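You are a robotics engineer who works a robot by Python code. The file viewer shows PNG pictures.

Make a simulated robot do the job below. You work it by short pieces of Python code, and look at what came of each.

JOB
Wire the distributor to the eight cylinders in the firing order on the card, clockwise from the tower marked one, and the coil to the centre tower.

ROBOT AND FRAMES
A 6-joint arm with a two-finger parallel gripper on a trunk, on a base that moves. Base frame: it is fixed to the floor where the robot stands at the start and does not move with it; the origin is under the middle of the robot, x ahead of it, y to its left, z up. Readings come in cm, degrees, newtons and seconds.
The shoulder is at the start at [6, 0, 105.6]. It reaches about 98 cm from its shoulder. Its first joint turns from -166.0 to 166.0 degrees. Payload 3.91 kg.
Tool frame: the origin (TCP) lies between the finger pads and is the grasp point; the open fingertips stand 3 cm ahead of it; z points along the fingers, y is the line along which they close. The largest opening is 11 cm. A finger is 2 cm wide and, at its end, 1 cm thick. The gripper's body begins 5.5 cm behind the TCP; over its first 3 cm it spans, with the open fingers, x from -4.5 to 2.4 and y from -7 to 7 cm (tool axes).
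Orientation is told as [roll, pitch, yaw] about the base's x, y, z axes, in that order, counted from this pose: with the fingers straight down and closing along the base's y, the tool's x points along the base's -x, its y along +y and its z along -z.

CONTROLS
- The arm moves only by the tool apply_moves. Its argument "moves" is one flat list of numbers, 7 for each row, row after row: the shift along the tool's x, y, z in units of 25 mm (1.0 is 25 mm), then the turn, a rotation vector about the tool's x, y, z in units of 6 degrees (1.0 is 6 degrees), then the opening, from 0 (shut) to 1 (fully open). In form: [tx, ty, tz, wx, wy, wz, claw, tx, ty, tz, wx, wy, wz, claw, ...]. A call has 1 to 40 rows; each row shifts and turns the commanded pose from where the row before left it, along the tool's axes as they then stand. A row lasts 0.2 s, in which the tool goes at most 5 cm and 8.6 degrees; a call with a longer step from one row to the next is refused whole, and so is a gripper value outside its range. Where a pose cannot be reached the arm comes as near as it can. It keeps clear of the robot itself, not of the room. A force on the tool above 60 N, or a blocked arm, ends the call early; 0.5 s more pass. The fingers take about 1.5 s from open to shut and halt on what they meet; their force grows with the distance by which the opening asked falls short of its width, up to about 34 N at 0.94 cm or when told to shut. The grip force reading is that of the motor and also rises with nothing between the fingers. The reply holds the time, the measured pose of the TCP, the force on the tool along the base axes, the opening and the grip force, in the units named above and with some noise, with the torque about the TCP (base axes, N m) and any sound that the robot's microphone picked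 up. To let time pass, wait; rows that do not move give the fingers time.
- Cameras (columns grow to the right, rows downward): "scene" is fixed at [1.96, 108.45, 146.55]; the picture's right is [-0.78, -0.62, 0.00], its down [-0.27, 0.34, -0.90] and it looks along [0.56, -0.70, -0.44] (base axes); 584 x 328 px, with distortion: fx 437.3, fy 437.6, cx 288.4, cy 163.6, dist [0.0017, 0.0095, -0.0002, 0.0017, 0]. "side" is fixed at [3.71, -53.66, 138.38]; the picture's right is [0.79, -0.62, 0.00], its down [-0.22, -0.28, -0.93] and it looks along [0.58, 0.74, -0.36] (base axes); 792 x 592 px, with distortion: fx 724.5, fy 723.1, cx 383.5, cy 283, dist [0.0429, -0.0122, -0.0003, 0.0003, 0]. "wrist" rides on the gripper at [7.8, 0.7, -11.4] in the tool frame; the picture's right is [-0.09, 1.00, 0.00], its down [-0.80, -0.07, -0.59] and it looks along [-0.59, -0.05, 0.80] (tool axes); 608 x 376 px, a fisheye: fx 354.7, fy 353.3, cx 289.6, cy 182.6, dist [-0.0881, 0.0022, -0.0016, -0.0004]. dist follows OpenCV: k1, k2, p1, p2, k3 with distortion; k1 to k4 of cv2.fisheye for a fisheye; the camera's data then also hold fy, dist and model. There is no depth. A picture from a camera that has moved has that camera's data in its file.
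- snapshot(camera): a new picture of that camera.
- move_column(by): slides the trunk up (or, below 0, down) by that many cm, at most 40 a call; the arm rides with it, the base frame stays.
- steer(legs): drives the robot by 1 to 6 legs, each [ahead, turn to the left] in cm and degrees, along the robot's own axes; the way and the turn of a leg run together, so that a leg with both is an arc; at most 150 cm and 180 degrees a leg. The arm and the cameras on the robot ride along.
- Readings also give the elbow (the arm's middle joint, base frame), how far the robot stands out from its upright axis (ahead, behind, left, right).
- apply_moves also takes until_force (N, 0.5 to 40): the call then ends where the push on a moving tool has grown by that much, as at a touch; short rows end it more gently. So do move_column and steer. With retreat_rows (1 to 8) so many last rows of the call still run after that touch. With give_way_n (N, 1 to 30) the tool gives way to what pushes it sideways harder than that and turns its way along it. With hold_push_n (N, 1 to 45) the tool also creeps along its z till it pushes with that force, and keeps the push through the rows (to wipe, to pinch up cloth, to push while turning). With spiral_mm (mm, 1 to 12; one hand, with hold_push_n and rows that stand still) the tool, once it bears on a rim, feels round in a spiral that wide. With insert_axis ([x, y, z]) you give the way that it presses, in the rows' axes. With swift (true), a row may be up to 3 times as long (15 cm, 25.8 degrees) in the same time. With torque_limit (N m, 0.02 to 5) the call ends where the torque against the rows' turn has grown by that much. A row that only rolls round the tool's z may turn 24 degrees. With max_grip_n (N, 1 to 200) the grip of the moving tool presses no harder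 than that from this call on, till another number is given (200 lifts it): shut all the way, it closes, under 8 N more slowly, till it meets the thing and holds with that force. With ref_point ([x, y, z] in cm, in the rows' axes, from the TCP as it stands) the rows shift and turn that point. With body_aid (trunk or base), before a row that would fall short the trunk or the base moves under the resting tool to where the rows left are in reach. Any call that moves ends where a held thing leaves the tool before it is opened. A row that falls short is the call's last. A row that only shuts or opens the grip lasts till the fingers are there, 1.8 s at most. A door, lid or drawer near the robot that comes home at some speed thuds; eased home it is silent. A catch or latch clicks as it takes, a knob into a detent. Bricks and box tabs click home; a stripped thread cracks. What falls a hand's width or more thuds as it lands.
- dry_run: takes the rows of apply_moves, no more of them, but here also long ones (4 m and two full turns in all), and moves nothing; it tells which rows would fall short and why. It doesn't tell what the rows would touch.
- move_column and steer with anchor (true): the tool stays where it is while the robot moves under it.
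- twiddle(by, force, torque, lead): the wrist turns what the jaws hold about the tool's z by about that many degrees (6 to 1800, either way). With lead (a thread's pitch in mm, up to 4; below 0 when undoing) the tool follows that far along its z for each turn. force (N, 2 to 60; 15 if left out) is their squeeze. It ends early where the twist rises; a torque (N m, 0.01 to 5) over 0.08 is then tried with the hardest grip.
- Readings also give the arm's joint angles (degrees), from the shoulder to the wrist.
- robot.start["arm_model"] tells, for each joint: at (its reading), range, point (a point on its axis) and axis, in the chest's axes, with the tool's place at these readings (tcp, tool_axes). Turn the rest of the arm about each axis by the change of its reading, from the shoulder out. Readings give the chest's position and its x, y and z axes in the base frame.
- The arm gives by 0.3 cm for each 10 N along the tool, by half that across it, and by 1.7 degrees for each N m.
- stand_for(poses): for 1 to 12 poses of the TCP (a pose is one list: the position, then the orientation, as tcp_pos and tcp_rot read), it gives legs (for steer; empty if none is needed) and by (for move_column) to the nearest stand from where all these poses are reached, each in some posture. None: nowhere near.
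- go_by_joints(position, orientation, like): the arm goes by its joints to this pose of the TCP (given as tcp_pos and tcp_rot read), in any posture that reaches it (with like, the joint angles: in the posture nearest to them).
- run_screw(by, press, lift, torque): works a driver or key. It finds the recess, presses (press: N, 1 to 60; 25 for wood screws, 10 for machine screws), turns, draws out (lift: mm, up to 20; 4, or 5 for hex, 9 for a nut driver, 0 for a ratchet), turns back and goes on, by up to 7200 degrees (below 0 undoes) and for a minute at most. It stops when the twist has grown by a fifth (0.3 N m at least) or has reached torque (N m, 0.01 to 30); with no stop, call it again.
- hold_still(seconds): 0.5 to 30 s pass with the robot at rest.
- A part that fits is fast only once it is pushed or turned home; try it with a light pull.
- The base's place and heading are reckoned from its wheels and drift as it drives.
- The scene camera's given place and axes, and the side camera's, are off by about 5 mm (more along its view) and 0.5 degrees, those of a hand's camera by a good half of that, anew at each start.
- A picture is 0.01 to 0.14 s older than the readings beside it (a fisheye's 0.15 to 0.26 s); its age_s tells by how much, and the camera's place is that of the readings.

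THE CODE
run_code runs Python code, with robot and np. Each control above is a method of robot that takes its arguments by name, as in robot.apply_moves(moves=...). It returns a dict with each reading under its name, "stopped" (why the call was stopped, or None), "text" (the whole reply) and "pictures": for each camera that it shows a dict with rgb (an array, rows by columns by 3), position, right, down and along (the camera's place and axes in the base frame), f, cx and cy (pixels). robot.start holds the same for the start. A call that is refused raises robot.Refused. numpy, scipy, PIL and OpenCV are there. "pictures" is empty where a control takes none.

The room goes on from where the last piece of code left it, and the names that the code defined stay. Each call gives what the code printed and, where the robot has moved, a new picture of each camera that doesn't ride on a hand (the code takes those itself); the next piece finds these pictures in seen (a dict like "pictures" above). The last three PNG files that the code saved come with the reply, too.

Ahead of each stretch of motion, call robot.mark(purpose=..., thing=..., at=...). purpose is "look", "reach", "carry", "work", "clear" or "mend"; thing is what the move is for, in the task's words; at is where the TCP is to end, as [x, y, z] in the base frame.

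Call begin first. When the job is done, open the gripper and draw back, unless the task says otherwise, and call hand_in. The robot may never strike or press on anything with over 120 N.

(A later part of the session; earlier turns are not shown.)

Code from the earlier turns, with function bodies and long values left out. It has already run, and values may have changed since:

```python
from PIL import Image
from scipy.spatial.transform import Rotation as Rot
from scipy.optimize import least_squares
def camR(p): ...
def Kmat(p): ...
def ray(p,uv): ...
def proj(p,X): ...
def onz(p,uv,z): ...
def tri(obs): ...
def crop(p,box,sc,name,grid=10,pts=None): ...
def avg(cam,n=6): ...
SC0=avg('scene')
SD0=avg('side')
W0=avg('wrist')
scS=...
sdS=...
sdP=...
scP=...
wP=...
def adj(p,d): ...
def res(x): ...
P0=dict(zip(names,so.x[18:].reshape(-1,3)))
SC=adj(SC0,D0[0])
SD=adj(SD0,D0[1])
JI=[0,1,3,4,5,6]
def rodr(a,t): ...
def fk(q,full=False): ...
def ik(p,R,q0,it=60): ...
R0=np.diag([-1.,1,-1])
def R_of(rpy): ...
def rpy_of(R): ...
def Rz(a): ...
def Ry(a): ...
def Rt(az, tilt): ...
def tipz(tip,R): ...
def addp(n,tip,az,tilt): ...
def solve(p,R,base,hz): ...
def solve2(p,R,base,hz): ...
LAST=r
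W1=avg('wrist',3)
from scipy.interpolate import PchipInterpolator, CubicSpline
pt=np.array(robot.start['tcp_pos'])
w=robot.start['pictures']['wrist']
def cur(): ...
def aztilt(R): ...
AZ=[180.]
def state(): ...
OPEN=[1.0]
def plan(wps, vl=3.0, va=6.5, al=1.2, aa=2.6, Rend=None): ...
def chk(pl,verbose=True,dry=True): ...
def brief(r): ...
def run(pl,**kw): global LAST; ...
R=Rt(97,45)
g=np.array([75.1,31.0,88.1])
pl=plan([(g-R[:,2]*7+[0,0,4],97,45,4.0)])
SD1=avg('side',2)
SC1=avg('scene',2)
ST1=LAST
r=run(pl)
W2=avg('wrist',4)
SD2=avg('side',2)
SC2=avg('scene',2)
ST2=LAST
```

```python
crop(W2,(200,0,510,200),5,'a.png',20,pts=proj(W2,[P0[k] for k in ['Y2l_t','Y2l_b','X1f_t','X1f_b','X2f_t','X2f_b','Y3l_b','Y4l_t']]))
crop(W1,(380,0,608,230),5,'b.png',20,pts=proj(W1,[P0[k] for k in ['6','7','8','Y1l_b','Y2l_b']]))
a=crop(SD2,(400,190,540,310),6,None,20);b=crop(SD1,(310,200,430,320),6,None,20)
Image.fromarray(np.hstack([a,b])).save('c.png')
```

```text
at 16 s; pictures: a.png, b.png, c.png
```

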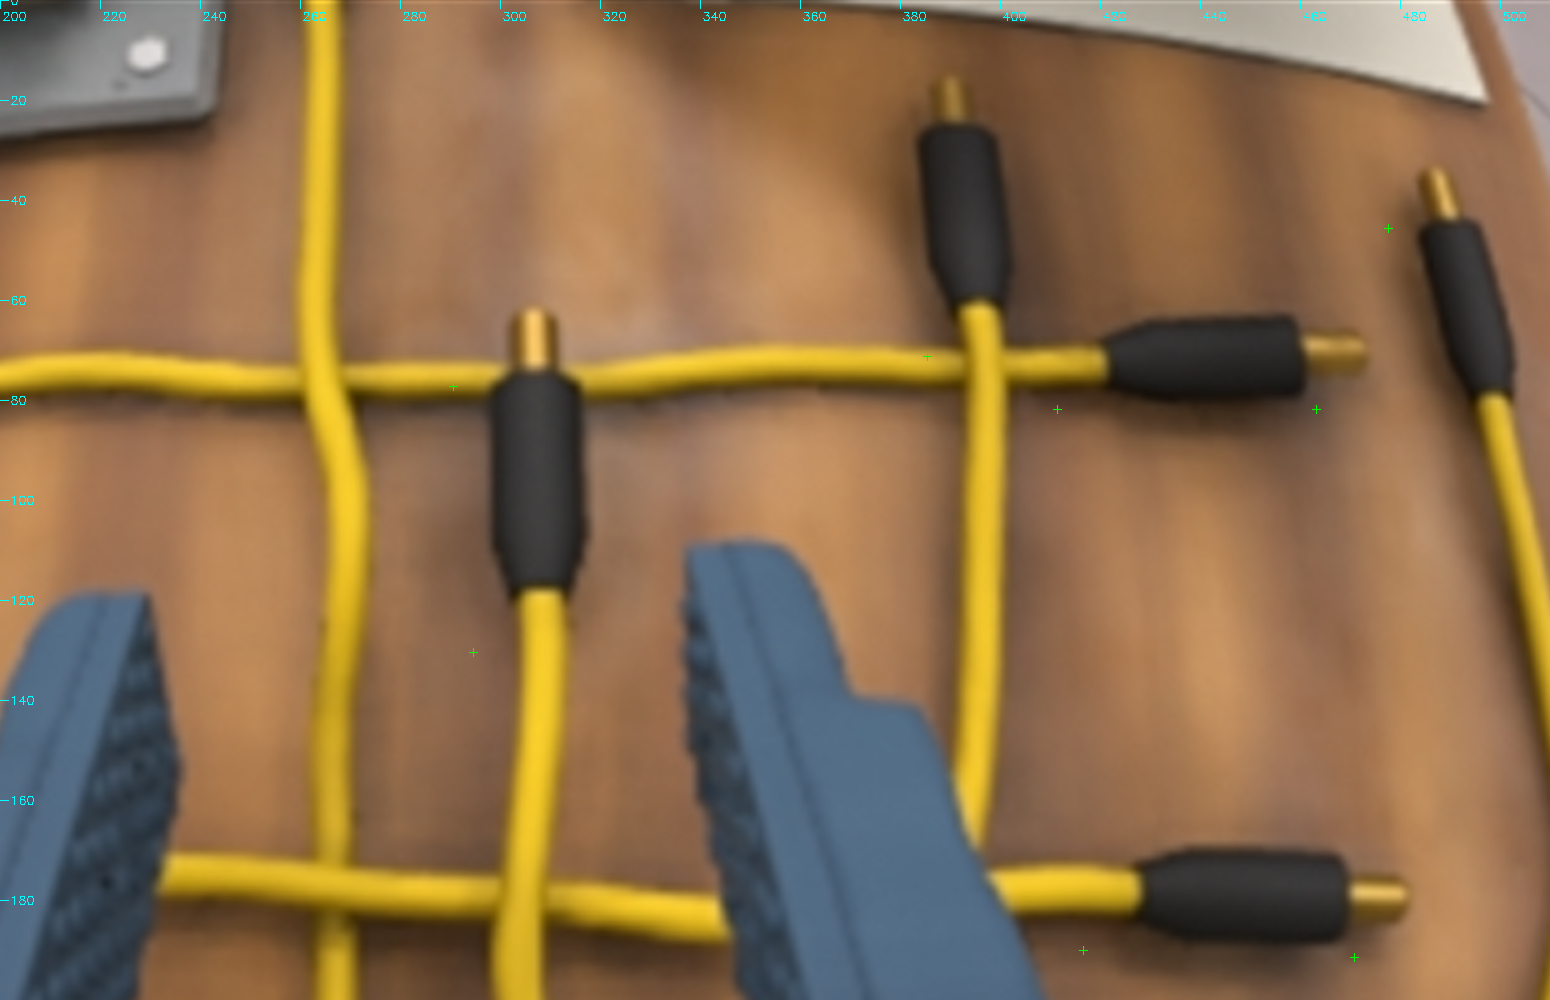

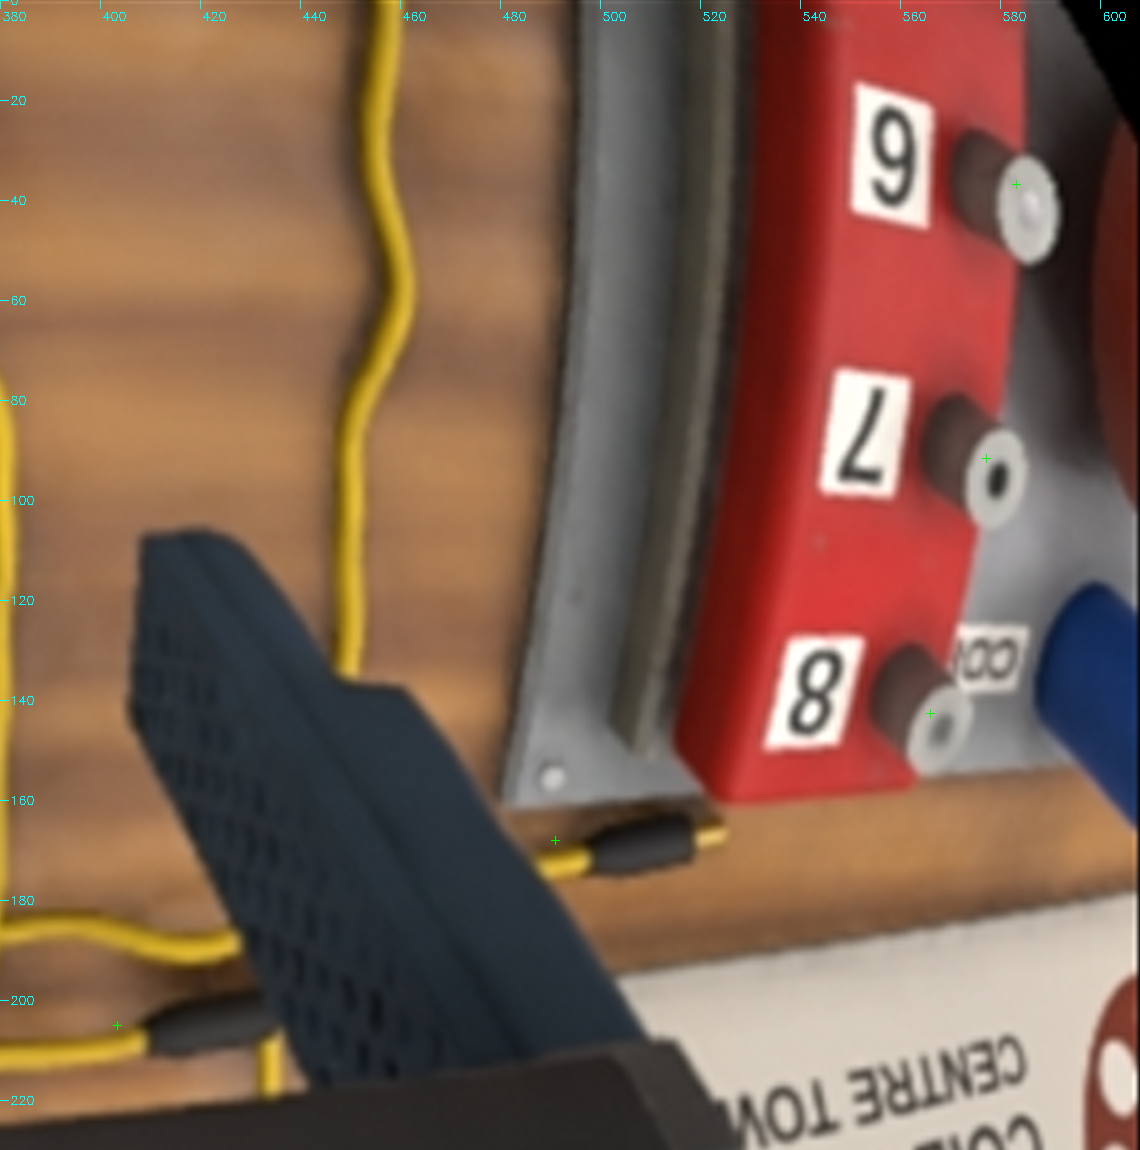

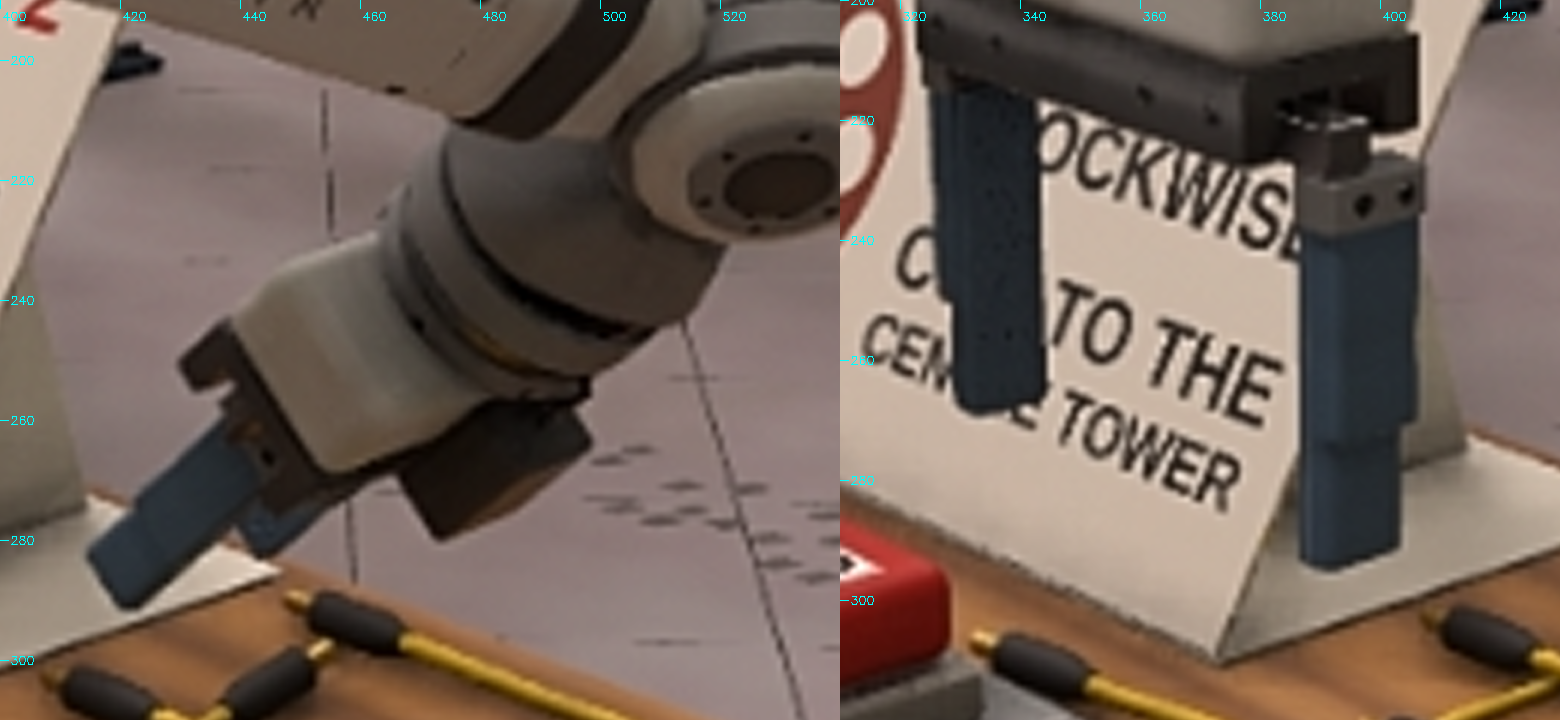

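```python
def tipcorners(st,op=None):
    p=np.array(st['tcp_pos']);R=R_of(st['tcp_rot']);o=(op or st['opening'])/2
    return np.array([p+R@[x,s*(o+t),3] for s in(-1,1) for x in(-1,1) for t in(0,1)])
a=crop(SC1,(325,90,385,150),12,None,10,pts=proj(SC,tipcorners(ST1)));b=crop(SC2,(250,105,310,165),12,None,10,pts=proj(SC,tipcorners(ST2)))
Image.fromarray(np.hstack([a,b])).save('a.png')
a=crop(SD1,(320,240,420,310),8,None,10,pts=proj(SD,tipcorners(ST1)));b=crop(SD2,(400,240,480,310),8,None,10,pts=proj(SD,tipcorners(ST2)))
Image.fromarray(np.hstack([a,b])).save('b.png')
a=crop(W1,(130,100,230,220),6,None,10,pts=proj(W1,tipcorners(ST1)));b=crop(W2,(190,95,370,215),6,None,10,pts=proj(W2,tipcorners(ST2)))
Image.fromarray(np.hstack([a,b])).save('c.png')
```

```text
at 16 s; pictures: a.png, b.png, c.png
```

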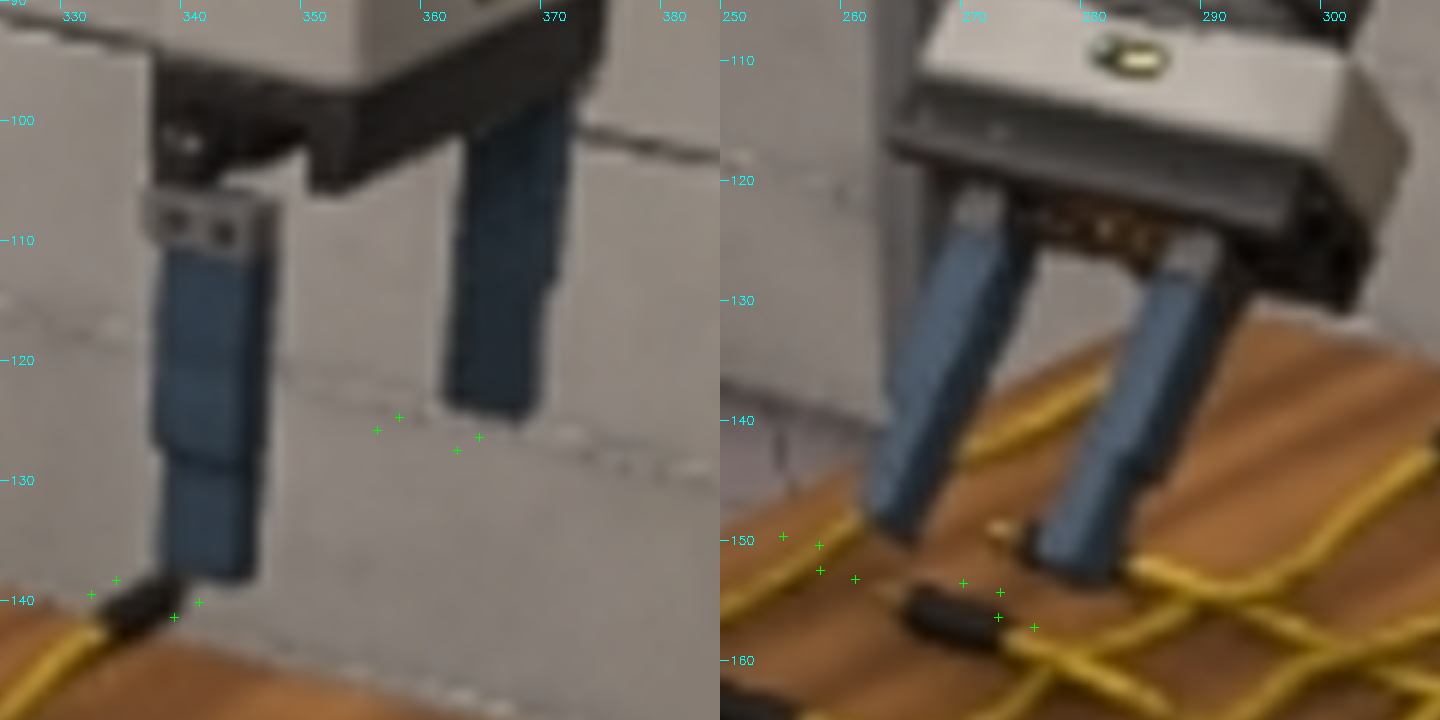

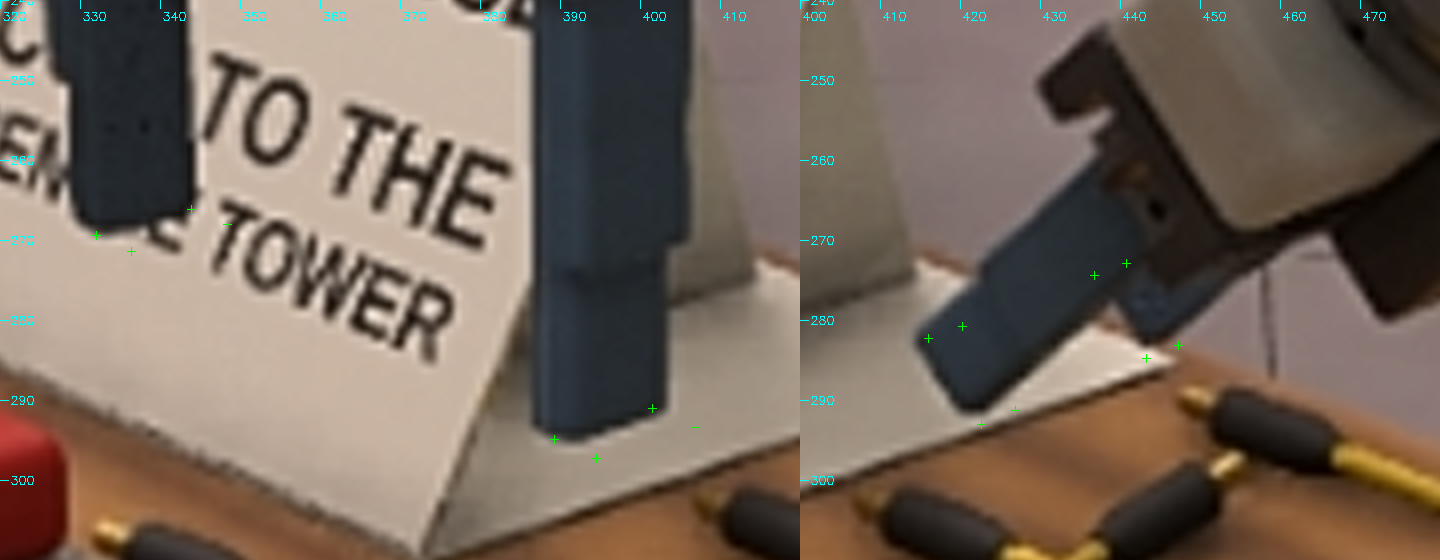

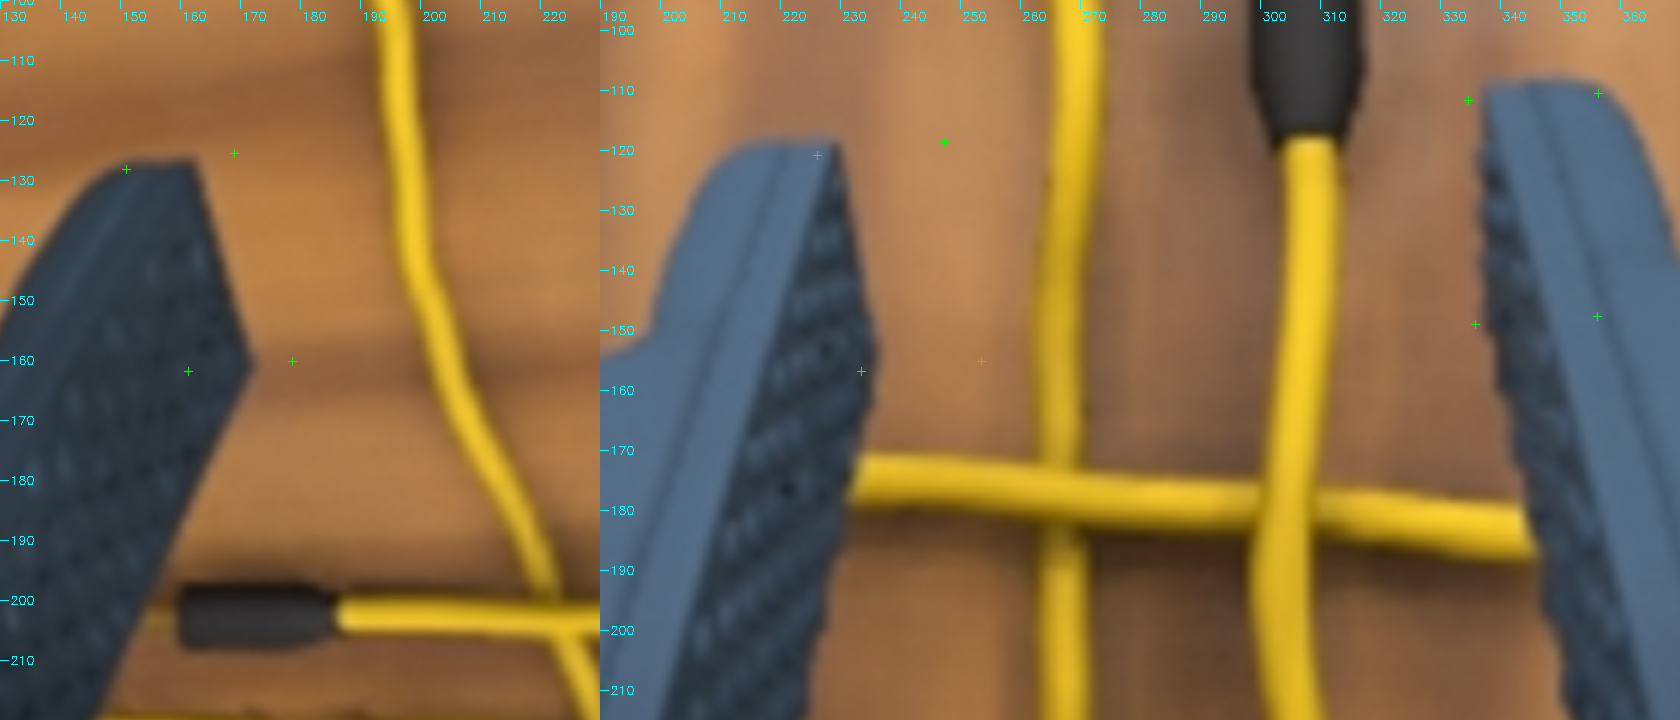

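```python
r=robot.snapshot(camera='wrist');Wx=r['pictures']['wrist'];print(r['text'],r['taken'],Wx['age_s'],Wx['position'],W2['position'])
a=crop(W2,(190,50,370,215),4,None,10,pts=proj(W2,tipcorners(ST2)));b=crop(Wx,(190,50,370,215),4,None,10,pts=proj(Wx,tipcorners(ST2)))
Image.fromarray(np.hstack([a,b])).save('c.png')
print(proj(W1,tipcorners(ST1)))
```

```text
taken  0.177 [ 77.01  21.65 112.76] [ 77.01  21.65 112.76]
[[178.73 160.16]
 [161.32 161.92]
 [169.03 125.55]
 [150.99 128.1 ]
 [399.4  143.82]
 [418.05 142.93]
 [402.   106.99]
 [421.57 106.64]]
at 16 s; pictures: c.png
```

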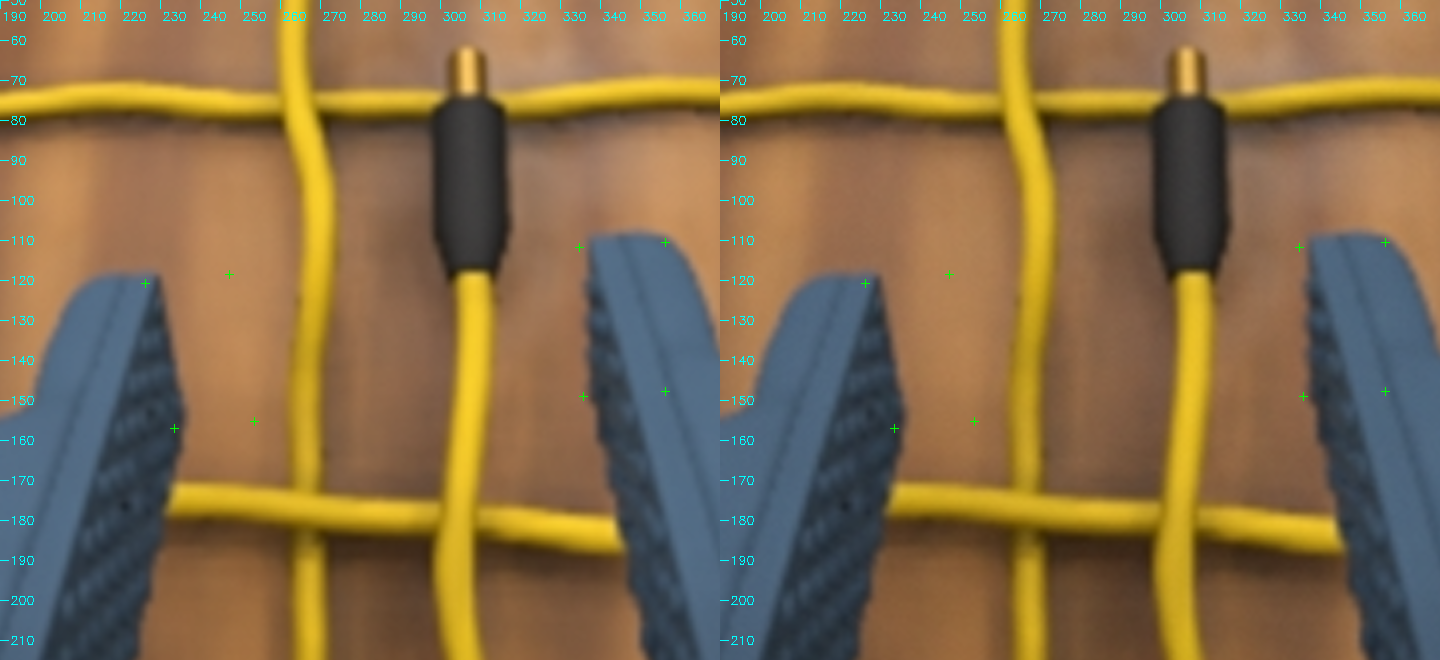

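```python
def cit(W,st):
    R=R_of(st['tcp_rot']);return R.T@(W['position']-np.array(st['tcp_pos'])),camR(W)@R
np.set_printoptions(precision=3)
for W,st in ((W0,robot.start),(W1,ST1),(W2,ST2)): print(*cit(W,st))
r=robot.hold_still(seconds=0.5);LAST=r;brief(r)
Wx=robot.snapshot(camera='wrist')['pictures']['wrist'];print(Wx['position'],*cit(Wx,LAST))
a=crop(W2,(190,50,370,215),4,None,10,pts=proj(W2,tipcorners(ST2)));b=crop(Wx,(190,50,370,215),4,None,10,pts=proj(Wx,tipcorners(LAST)))
Image.fromarray(np.hstack([a,b])).save('c.png')
```

```text
[  7.74   0.56 -11.49] [[-0.089  0.996  0.001]
 [-0.801 -0.071 -0.595]
 [-0.593 -0.053  0.804]]
[  7.72    0.89  -11.439] [[-0.087  0.996  0.001]
 [-0.802 -0.07  -0.594]
 [-0.591 -0.053  0.805]]
[  7.884   0.568 -11.518] [[-0.09   0.996  0.   ]
 [-0.801 -0.072 -0.595]
 [-0.592 -0.054  0.804]]
t 16.2 tip [75.876 26.225 96.899] az 97.2 tilt 45.0 F [0.4, -0.6, -0.1] open 3.99 grip 0.1 q [21.9, 45.1, 0.0, 64.8, 38.9, 93.8, 56.5] stopped None
  >> ['mean force: [-0.01, -0.21, -0.36]']
[ 77.02  21.64 112.75] [  7.89    0.578 -11.526] [[-0.09   0.996  0.   ]
 [-0.801 -0.072 -0.595]
 [-0.592 -0.054  0.804]]
at 16 s; pictures: scene, side, c.png
```

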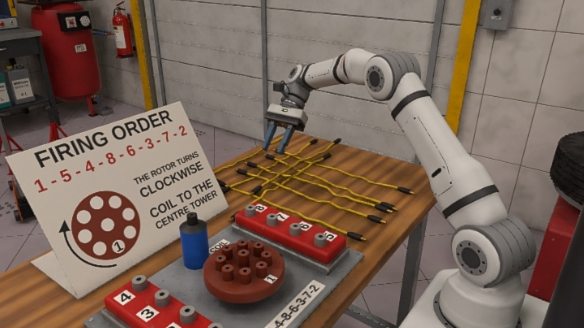

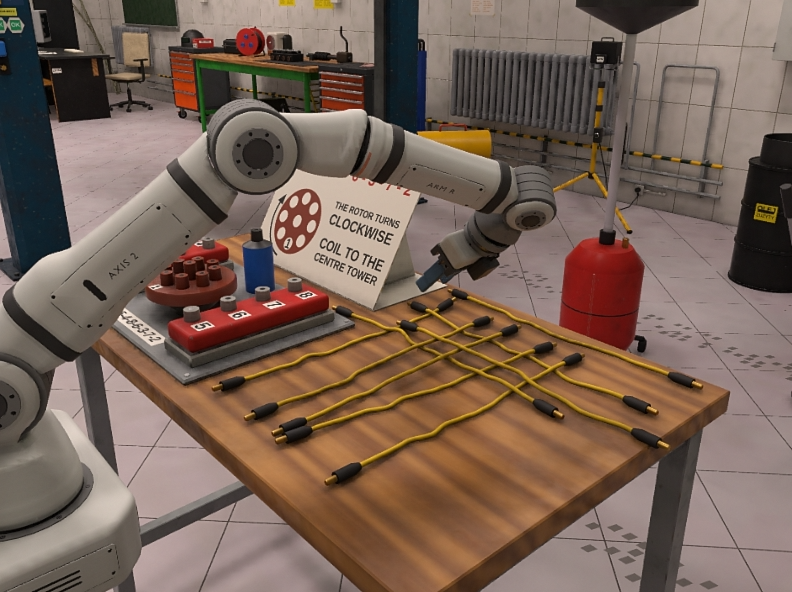

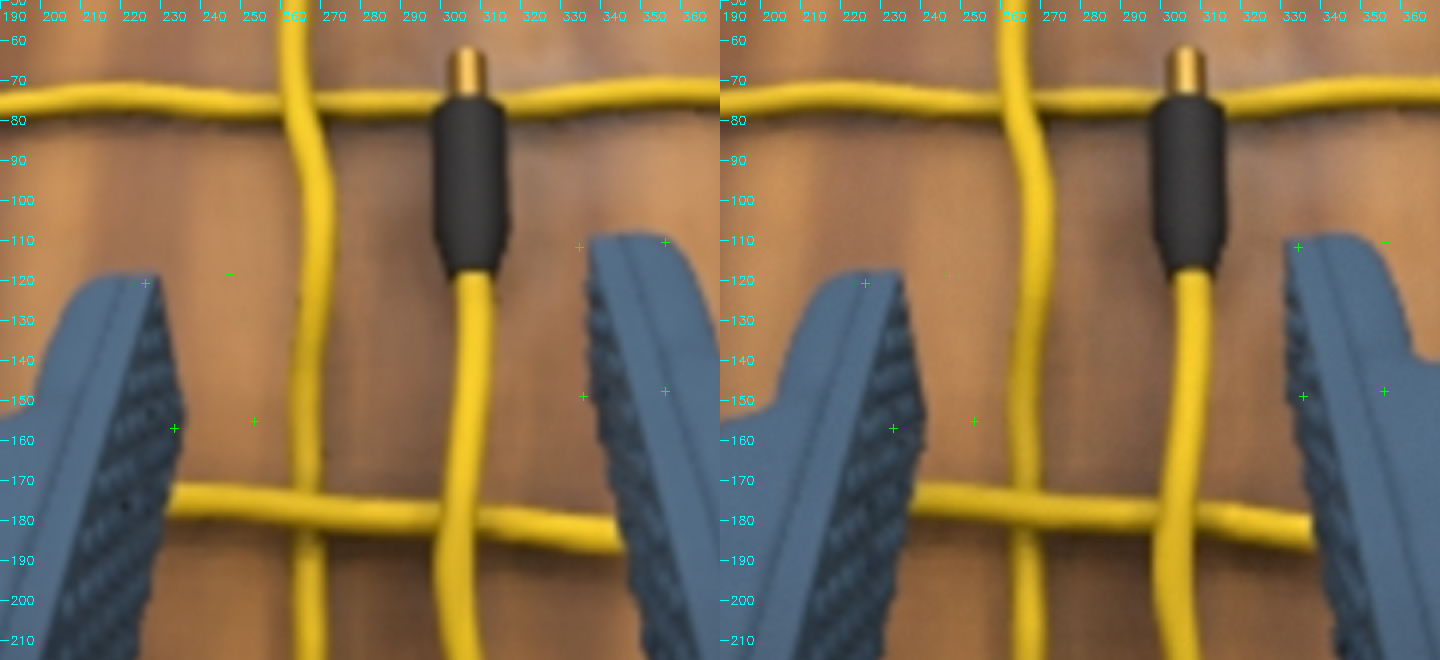

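```python
W2=Wx;ST2=LAST
def orth(M):
    U,_,V=np.linalg.svd(M);return U@V
RCT=orth(np.mean([cit(W,st)[1] for W,st in ((W0,robot.start),(W1,ST1),(W2,ST2))],0));CT=np.array([7.8,.7,-11.45])
def toolfromcam(W):
    R=orth(camR(W)).T@RCT;return W['position']-R@CT,R
def compose(p,R,rows):
    for r in rows:
        p=p+R@r[:3]*2.5;R=R@Rot.from_rotvec(np.radians(r[3:6]*6)).as_matrix()
    return p,R
def fkst(st):
    Rc=np.array(st['chest axes']).T;p,R=fk(np.array(st['joint angles'])[JI]);return Rc@p+st['chest position'],Rc@R
for W,st in ((W0,robot.start),(W1,ST1),(W2,ST2)):
    p,R=toolfromcam(W);pf,Rf=fkst(st);print('cam',p,rpy_of(R),'read',st['tcp_pos'],st['tcp_rot'],'fk',pf,rpy_of(Rf),st['chest position'])
p,R=compose(*toolfromcam(W1),pl['rows']);print('cmd from cam',p,rpy_of(R))
p,R=pl['poses'][-1];print('cmd from read',p,rpy_of(R))
```

```text
cam [ 46.206 -17.809 116.504] [ 0.006 -0.032 -0.002] read [46.14, -17.67, 116.46] [0.0, 0.0, 0.0] fk [ 46.259 -17.748 116.447] [-0.036 -0.082  0.   ] [0.06, -0.02, 105.51]
cam [ 55.685  16.53  108.001] [-0.114 -0.146  1.48 ] read [55.62, 16.33, 108.02] [-0.1, -0.2, 1.4] fk [ 55.649  16.448 108.074] [-0.164 -0.135  1.464] [9.08, 33.11, 97.06]
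cam [76.009 24.109 99.137] [  0.03   44.977 -82.811] read [76.14, 24.12, 99.02] [0.1, 45.0, -82.7] fk [76.137 24.191 99.076] [  0.156  44.966 -82.691] [9.09, 33.11, 97.06]
cmd from cam [76.008 24.207 99.131] [ -0.079  44.991 -82.975]
cmd from read [75.962 23.982 99.171] [  0.  45. -83.]
at 16 s; pictures: none, as the robot has not moved
```

```python
np.set_printoptions(precision=2)
w2P={'Y2l_t':(307,62.3),'Y2l_b':(308.2,119),'X1f_t':(472.6,70.6),'X1f_b':(421.4,72.8),'X2f_t':(481,179.4),'X2f_b':(428.2,178.4),'Y3l_t':(389.8,16.2),'Y3l_b':(396,61.5),'Y4l_t':(486.6,34.3),'Y4l_b':(498.8,79.4),'boltFR':(229.4,10.8),'cardBR':(497.4,20.8),'X1n_b':(30,99.6),'X2n_b':(14,182.4),'X3n_b':(15.2,236.8),'X4n_b':(12.4,256.4),'X5n_b':(22.8,342),'boltNR':(16,63.2)}
w1P={'6':(585.8,42),'7':(579.4,95.8),'8':(567.8,146.2),'boltFR':(490.6,155.2),'Y1l_t':(525,166),'Y1l_b':(497.8,172),'Y2l_b':(409.2,208.2),'Y1r_b':(186.2,202.2)}
sdP.update({'boltFR':(346.4,321.2),'boltNR':(186.4,374.2),'cardBR':(446.5,285.5),'Y3l_t':(407.8,302.8),'Y4l_b':(467.2,297.2)});scP.update({'boltNR':(357.8,253.8)});wP.update({'cardBR':(551.5,249.5)})
scP.pop('Y1l_t',None);scP.pop('Y2l_t',None)
OB_SC=dict(scS,**scP);OB_SD=dict(sdS,**sdP)
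WV=[(W0,wP,True),(W1,w1P,False),(W2,w2P,False)]
def fc(W,o,s): 
    p,R=toolfromcam(W);return p+R@[0,s*(o/2+.5),3]
HAND=[('sc',fc(W1,11,1),(342.4,137.6)),('sc',fc(W1,11,-1),(365.8,124)),('sc',fc(W2,4,1),(265,149)),('sc',fc(W2,4,-1),(279.5,152.7)),('sd',fc(W1,11,1),(336.5,266.5)),('sd',fc(W1,11,-1),(394.9,292.6)),('sd',fc(W2,4,-1),(419.2,286.2))]
FING=[(1,-1,11,(162.4,126.5)),(-1,-1,11,(172.4,160.5)),(1,1,11,(408.3,107.2)),(-1,1,11,(405.8,142.5)),(1,-1,3.99,(235.5,118)),(-1,-1,3.99,(241.3,153.5)),(1,1,3.99,(331,110))]
DW=np.zeros(6)
def wcam(W,d=None,tool=None):
    d=DW if d is None else d
    p,R=toolfromcam(W) if tool is None else tool
    q=dict(W);M=(R@Rot.from_rotvec(np.radians(d[3:])).as_matrix()@RCT.T).T
    q['position']=p+R@(CT+d[:3]);q['right'],q['down'],q['along']=M;return q
def planar(p,o):
    R=Rz(o[2]);c=np.array([9,33,0.]);q=dict(p);q['position']=R@(p['position']-c)+c+[o[0],o[1],0]
    for k in ['right','down','along']: q[k]=R@np.array(p[k])
    return q
def BA(x0=None,init=None):
    global SC,SD,DW,P1
    allobs=[OB_SC,OB_SD]+[v[1] for v in WV]
    names=sorted(k for k in set().union(*allobs) if sum(k in o for o in allobs)>=2)
    cs=[SC,SD]+[wcam(v[0]) for v in WV]
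    X0=np.array([tri([(c,o[k]) for c,o in zip(cs,allobs) if k in o])[0] for k in names])
    idx=[[j for j,k in enumerate(names) if k in o] for o in allobs];uv=[np.array([o[names[j]] for j in ks]) for o,ks in zip(allobs,idx)]
    def cams(x):
        return [planar(adj(SC0,x[:6]),x[18:21]),planar(adj(SD0,x[6:12]),x[18:21])]+[planar(wcam(W,x[12:18]),x[18:21]) if old else wcam(W,x[12:18]) for W,o,old in WV]
    def res(x,parts=False):
        C=cams(x);X=x[23:].reshape(-1,3);r=[]
        for i,c in enumerate(C): r.append(((proj(c,X[idx[i]])-uv[i])/(0.5 if i<2 else 0.7)).ravel())
        r.append(np.concatenate([(proj(C[0 if c=='sc' else 1],P)-u)/0.7 for c,P,u in HAND]))
        ct=wcam(W0,x[12:18],(np.zeros(3),np.eye(3)))
        r.append(np.concatenate([(proj(ct,[a,s*(o/2+x[21]),3+x[22]])-u)/0.8 for a,s,o,u in FING]))
        r.append(x[:23]/np.array([.5]*12+[.3]*6+[1,1,1,.1,.05]))
        for grp in ('12345678','ABCDEFGH'):
            g=[names.index(k) for k in grp];r.append((X[g,2]-X[g,2].mean())/0.02)
        r.append(np.array([(np.linalg.norm(X[names.index(k)]-X[names.index(k[:-1]+'b')])-4.97)/0.1 for k in names if k.endswith('_t') and k[:-1]+'b' in names]))
        return r if parts else np.concatenate(r)
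    so=least_squares(res,np.r_[np.zeros(23),X0.ravel()],loss='soft_l1',x_scale='jac')
    x=so.x;C=cams(x);SC,SD=C[:2];DW=x[12:18].copy();P1=dict(zip(names,x[23:].reshape(-1,3)))
    print(x[:6],x[6:12],'\nwrist',x[12:18],'odo',x[18:21],'pad',x[21:23]);print('rms',[round(float(np.sqrt(np.mean(a**2))),2) for a in res(x,True)])
    return res(x,True)
rr=BA()
for k in P1: print(k,P1[k],end='; ')
print(rr[5],rr[6])
```

```text
[ 0.08  0.12  0.21 -0.19 -0.01  0.64] [-0.23 -0.11 -0.3  -0.17  0.08 -0.12] 
wrist [-0.39  0.14  0.76 -0.   -0.19 -0.28] odo [0.36 0.31 0.34] pad [0.06 0.  ]
rms [0.86, 0.39, 0.48, 0.46, 0.51, 0.8, 1.3, 0.76, 0.05, 0.04, 0.18]
1 [42.8  77.14 93.76]; 2 [49.14 77.51 93.76]; 3 [55.54 77.86 93.76]; 4 [61.94 78.24 93.76]; 5 [44.34 46.66 93.76]; 6 [50.76 46.98 93.76]; 7 [57.13 47.3  93.76]; 8 [63.52 47.61 93.76]; A [46.74 62.11 94.76]; B [47.86 65.28 94.76]; C [50.88 66.73 94.76]; D [54.1  65.6  94.76]; E [55.55 62.56 94.76]; F [54.42 59.4  94.76]; G [51.38 57.94 94.76]; H [48.21 59.11 94.76]; X1f_b [85.66 35.31 86.57]; X1f_t [90.49 35.97 87.34]; X1n_b [45.93 33.16 86.71]; X1n_t [40.93 33.01 86.87]; X2f_b [85.77 26.36 86.85]; X2f_t [90.74 26.62 86.51]; X2n_b [45.99 23.75 86.75]; X2n_t [41.01 23.45 86.66]; X3f_b [86.76 20.8  86.91]; X3f_t [91.72 21.14 86.71]; X3n_b [47.02 18.03 86.82]; X3n_t [42.03 18.   86.73]; X4f_b [86.2  13.2  86.97]; X4n_b [46.46 15.8  86.81]; X4n_t [41.53 16.21 86.67]; X5f_b [86.64  7.65 86.86]; X5f_t [91.61  7.81 86.66]; X5n_b [46.81  5.67 86.77]; X5n_t [41.84  5.45 86.59]; Y1l_b [71.78 42.54 86.93]; Y1l_t [71.1  47.46 86.81]; Y1r_b [74.38  2.95 86.79]; Y1r_t [74.33 -2.02 86.82]; Y2l_b [76.46 30.19 87.28]; Y2l_t [76.16 35.15 86.85]; Y2r_b [78.76 -9.62 86.78]; Y2r_t [ 78.74 -14.6   86.96]; Y3l_b [83.37 35.85 87.01]; Y3l_t [83.27 40.83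 86.67]; Y3r_b [84.82 -4.03 86.86]; Y4l_b [93.68 36.   86.7 ]; Y4l_t [93.4  40.96 86.67]; Y4r_b [95.95 -3.92 86.81]; Z [51.1  62.35 95.56]; boltFR [69.1  40.46 87.01]; boltNR [39.54 38.88 87.01]; cardBR [95.69 43.75 86.15]; cardFR [76.64 42.61 86.34]; cardTL [ 89.37  85.27 112.45]; cardTR [ 90.98  43.78 111.7 ]; coil [64.88 63.07 98.78]; lab1 [44.53 62.04 92.56]; plateNR [38.7  38.01 86.61]; tabFarR [ 99.78 -11.18  85.8 ]; [-0.93  0.64 -0.58  0.63 -1.35 -0.3  -0.76  0.09  1.01  0.9  -0.03  0.28  1.49 -0.65] [-0.63 -1.44 -0.14  1.14  0.46 -1.01 -0.5   2.9  -0.19 -1.73  1.17  2.15 -0.18 -1.02]
at 16 s; pictures: none, as the robot has not moved
```

```python
POSE=[toolfromcam(W2)];WL=[W2];LOG=[]
def cur(): return POSE[0][0].copy(),POSE[0][1].copy()
def sync():
    W=robot.snapshot(camera='wrist')['pictures']['wrist'];WL[0]=W;POSE[0]=toolfromcam(W);LOG.append(W);return W
def run(pl,**kw):
    global LAST
    rows=pl['rows'];k=int(np.ceil(len(rows)/40))
    for part in np.array_split(rows,k):
        r=robot.apply_moves(moves=part.ravel().tolist(),**kw);LAST=r
        if r['stopped']: break
    sync();AZ[0]=pl['az'];OPEN[0]=pl['o'];brief(r)
    if not r['stopped'] and pl.get('poses'):
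        p,R=cur();print('  err',p-pl['poses'][-1][0],np.degrees(Rot.from_matrix(R@pl['poses'][-1][1].T).as_rotvec()))
    return r
def line(d,n,o=None):
    p,R=cur();o=OPEN[0] if o is None else o/11
    return dict(rows=np.tile(np.r_[R.T@np.array(d,float)/n/2.5,0,0,0,o],(n,1)),poses=[(p+np.array(d,float)*(i+1)/n,R) for i in range(n)],az=AZ[0],o=o)
def tcp_of(pl): return [round(float(v),1) for v in pl['poses'][-1][0]]
t,b=P1['Y2l_t'],P1['Y2l_b'];u=(t-b)/np.linalg.norm(t-b);az=np.degrees(np.arctan2(u[1],u[0]));print(az,np.degrees(np.arcsin(u[2])))
g=t-u*2.62;g[2]=86.0+0.71
pl=plan([(g+[0,-0.8,4],az,43,3.0),(g+[0,0,1.2],az,43,3.0)]);chk(pl,dry=False)
robot.mark(purpose='reach',thing='first lead, plug for the distributor',at=(g-3*Rt(az,43)[:,2]).tolist())
run(pl);W3=WL[0]
crop(wcam(W3),(150,0,450,240),4,'w.png',20,pts=proj(wcam(W3),[t,b,P1['X1f_b'],P1['X2f_b']]))
```

```text
93.54727083610788 -4.962899600923169
rows 6 qmin [16. 44. 65. 39. 77. 54.] qmax [22. 46. 77. 41. 94. 57.] maxstep [2. 1. 3. 1. 4. 1.] end [16. 46. 77. 41. 77. 54.] ikerr 0.000
t 17.8 tip [76.33 32.62 87.76] az 93.4 tilt 43.1 F [-0.1, -0.4, 0.3] open 3.0 grip 0.0 q [16.5, 46.1, 0.0, 77.2, 41.7, 77.3, 54.3] stopped None
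  >> ["joints allow a turn about the tool's z of: [110.0, -220.0]"]
  err [ 0.    0.07 -0.15] [ 0.14 -0.1  -0.1 ]
at 18 s; pictures: scene, side, w.png
```

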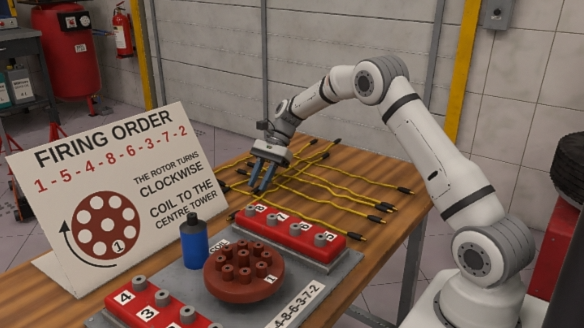

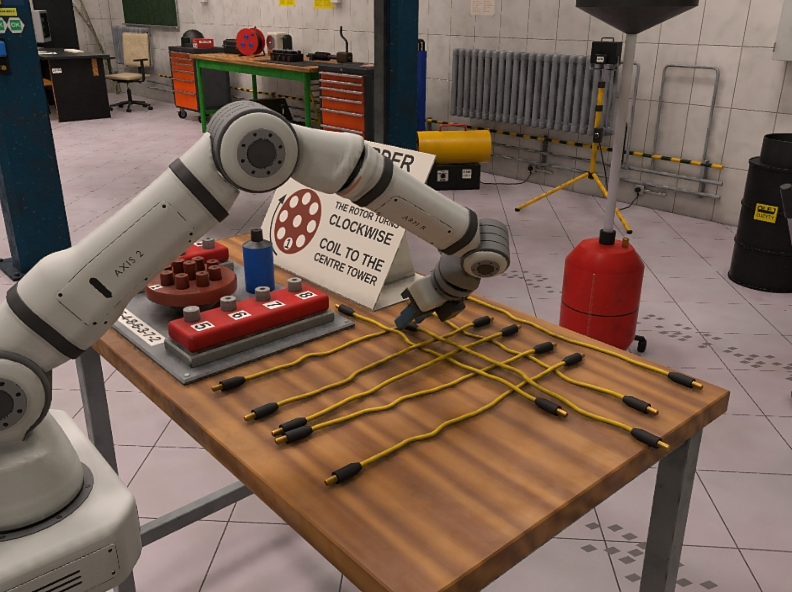

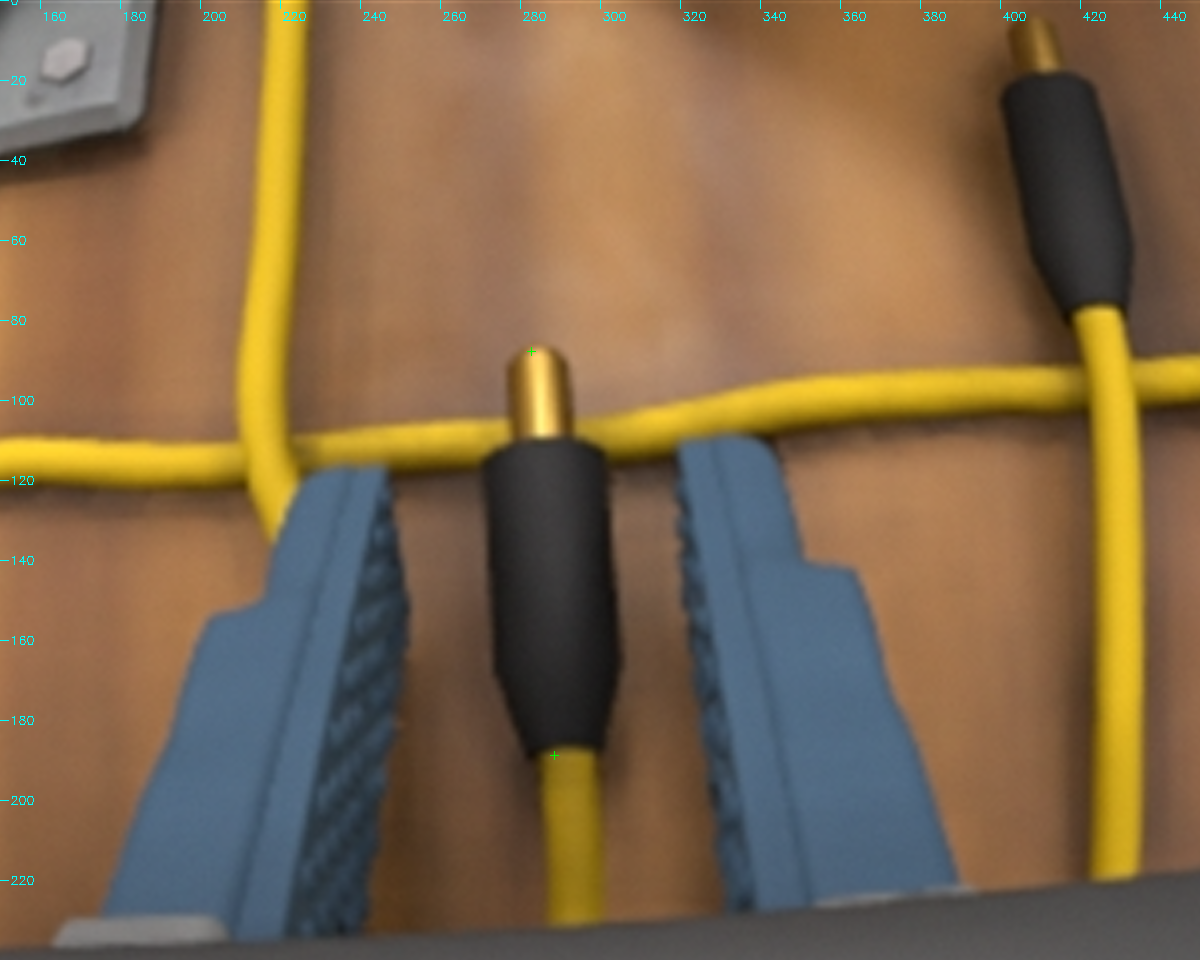

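```python
r=run(line([0,0,-1.6],9),until_force=3)
p,R=cur();print('lowest corner z',(p+R@[-1,0,3])[2])
W4=WL[0]
crop(wcam(W4),(150,0,450,240),4,'w.png',20,pts=proj(wcam(W4),[t,b,P1['X1f_b'],P1['X2f_b'],P1['Y3l_t'],P1['Y3l_b'],P1['boltFR']]))
```

```text
t 19.5 tip [76.21 32.6  87.24] az 93.4 tilt 43.3 F [0.0, 0.0, 1.3] open 3.0 grip 0.1 q [16.5, 46.5, 0.0, 77.4, 41.8, 76.9, 53.9] stopped stopped in row 6: the force on the tool changed by as much as was asked; the commanded pose now lies on the row's line, as far along as the tool got
  >> ["joints allow a turn about the tool's z of: [110.0, -220.0]", "stopped in row 6: the force on the tool changed by as much as was asked; the commanded pose now lies on the row's line, as far along as the tool got"]
lowest corner z 86.5560833190853
at 20 s; pictures: scene, side, w.png
```

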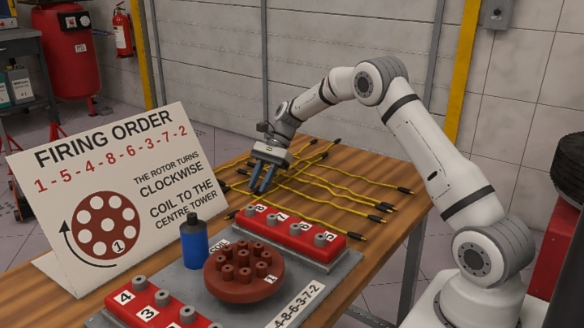

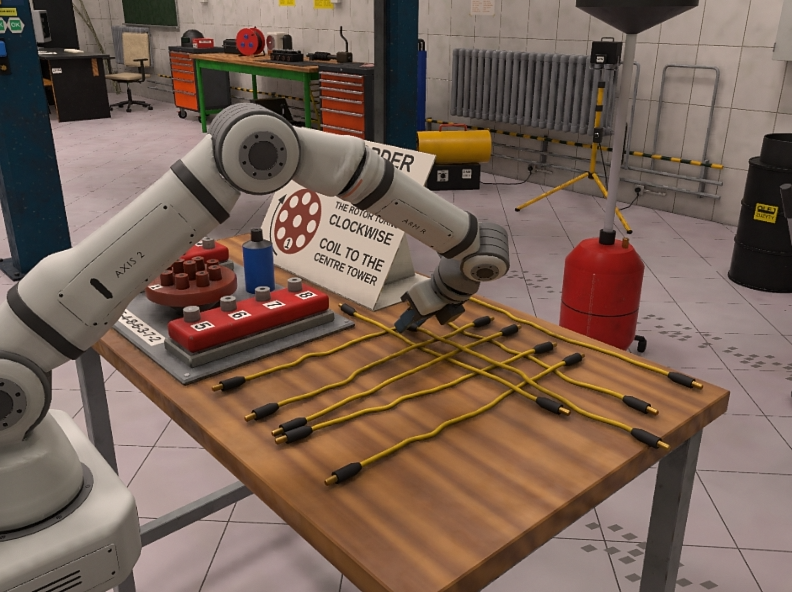

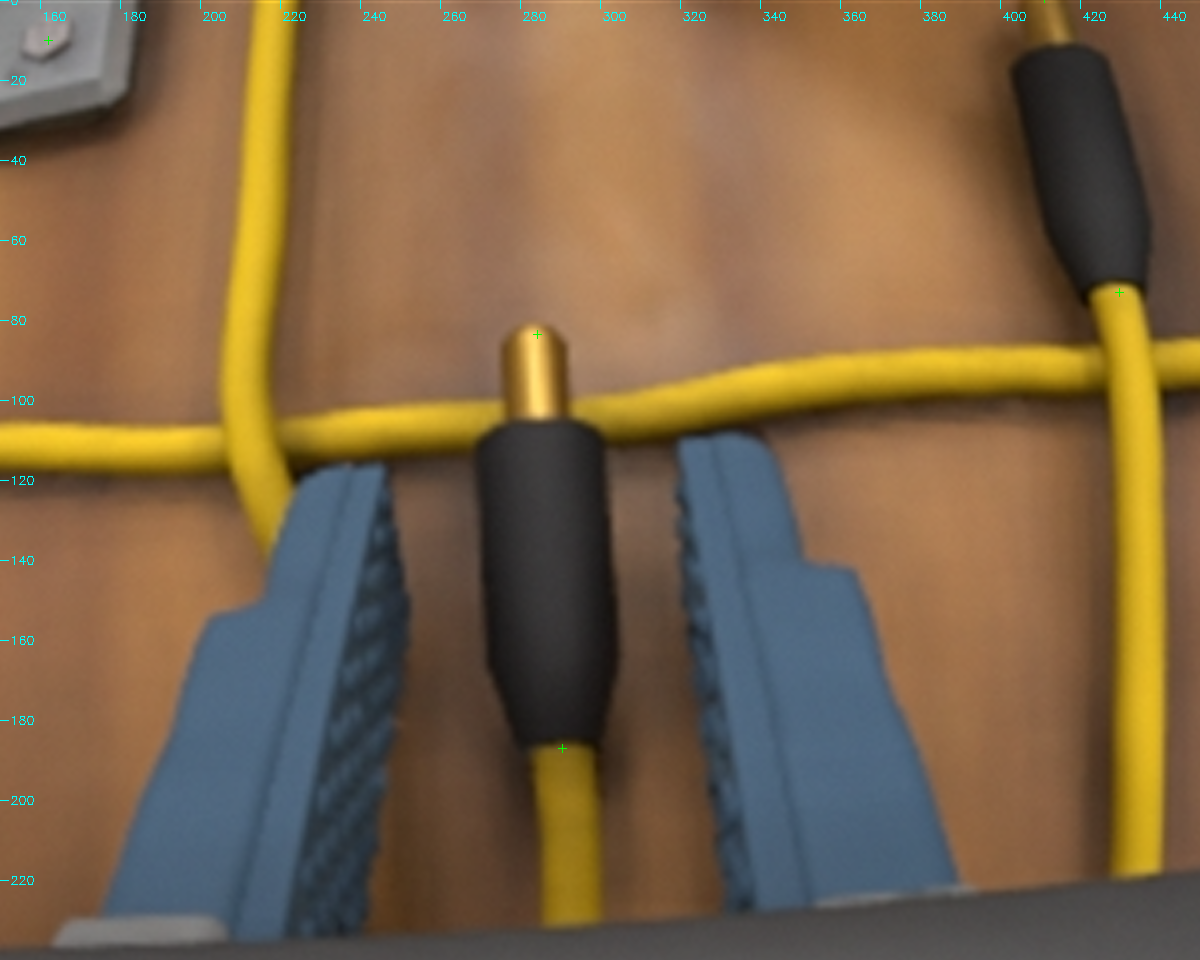

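```python
SD4=avg('side',3);SC4=avg('scene',3)
p,R=cur()
pts=[p+R@[x,y,z] for x,y,z in [(-1,-2.5,3),(1,-2.5,3),(-4.5,-2,-5.5),(-4.5,-2,-8.5),(-2.4,-7,-5.5),(2.4,-7,-5.5)]]
print(np.array(pts))
crop(SD4,(370,250,520,370),9,'a.png',10,pts=proj(SD,pts))
crop(SC4,(220,120,330,215),10,'b.png',10,pts=proj(SC,pts))
print(LAST['wrist_torque'],LAST['ft_force'])
```

```text
[[73.76 31.73 86.56]
 [73.67 33.18 87.93]
 [74.76 23.4  90.35]
 [74.88 21.35 92.53]
 [69.67 24.63 91.79]
 [69.47 28.12 95.07]]
[0.1, 0.04, -0.02] [0.0, 0.0, 1.3]
at 21 s; pictures: a.png, b.png
```

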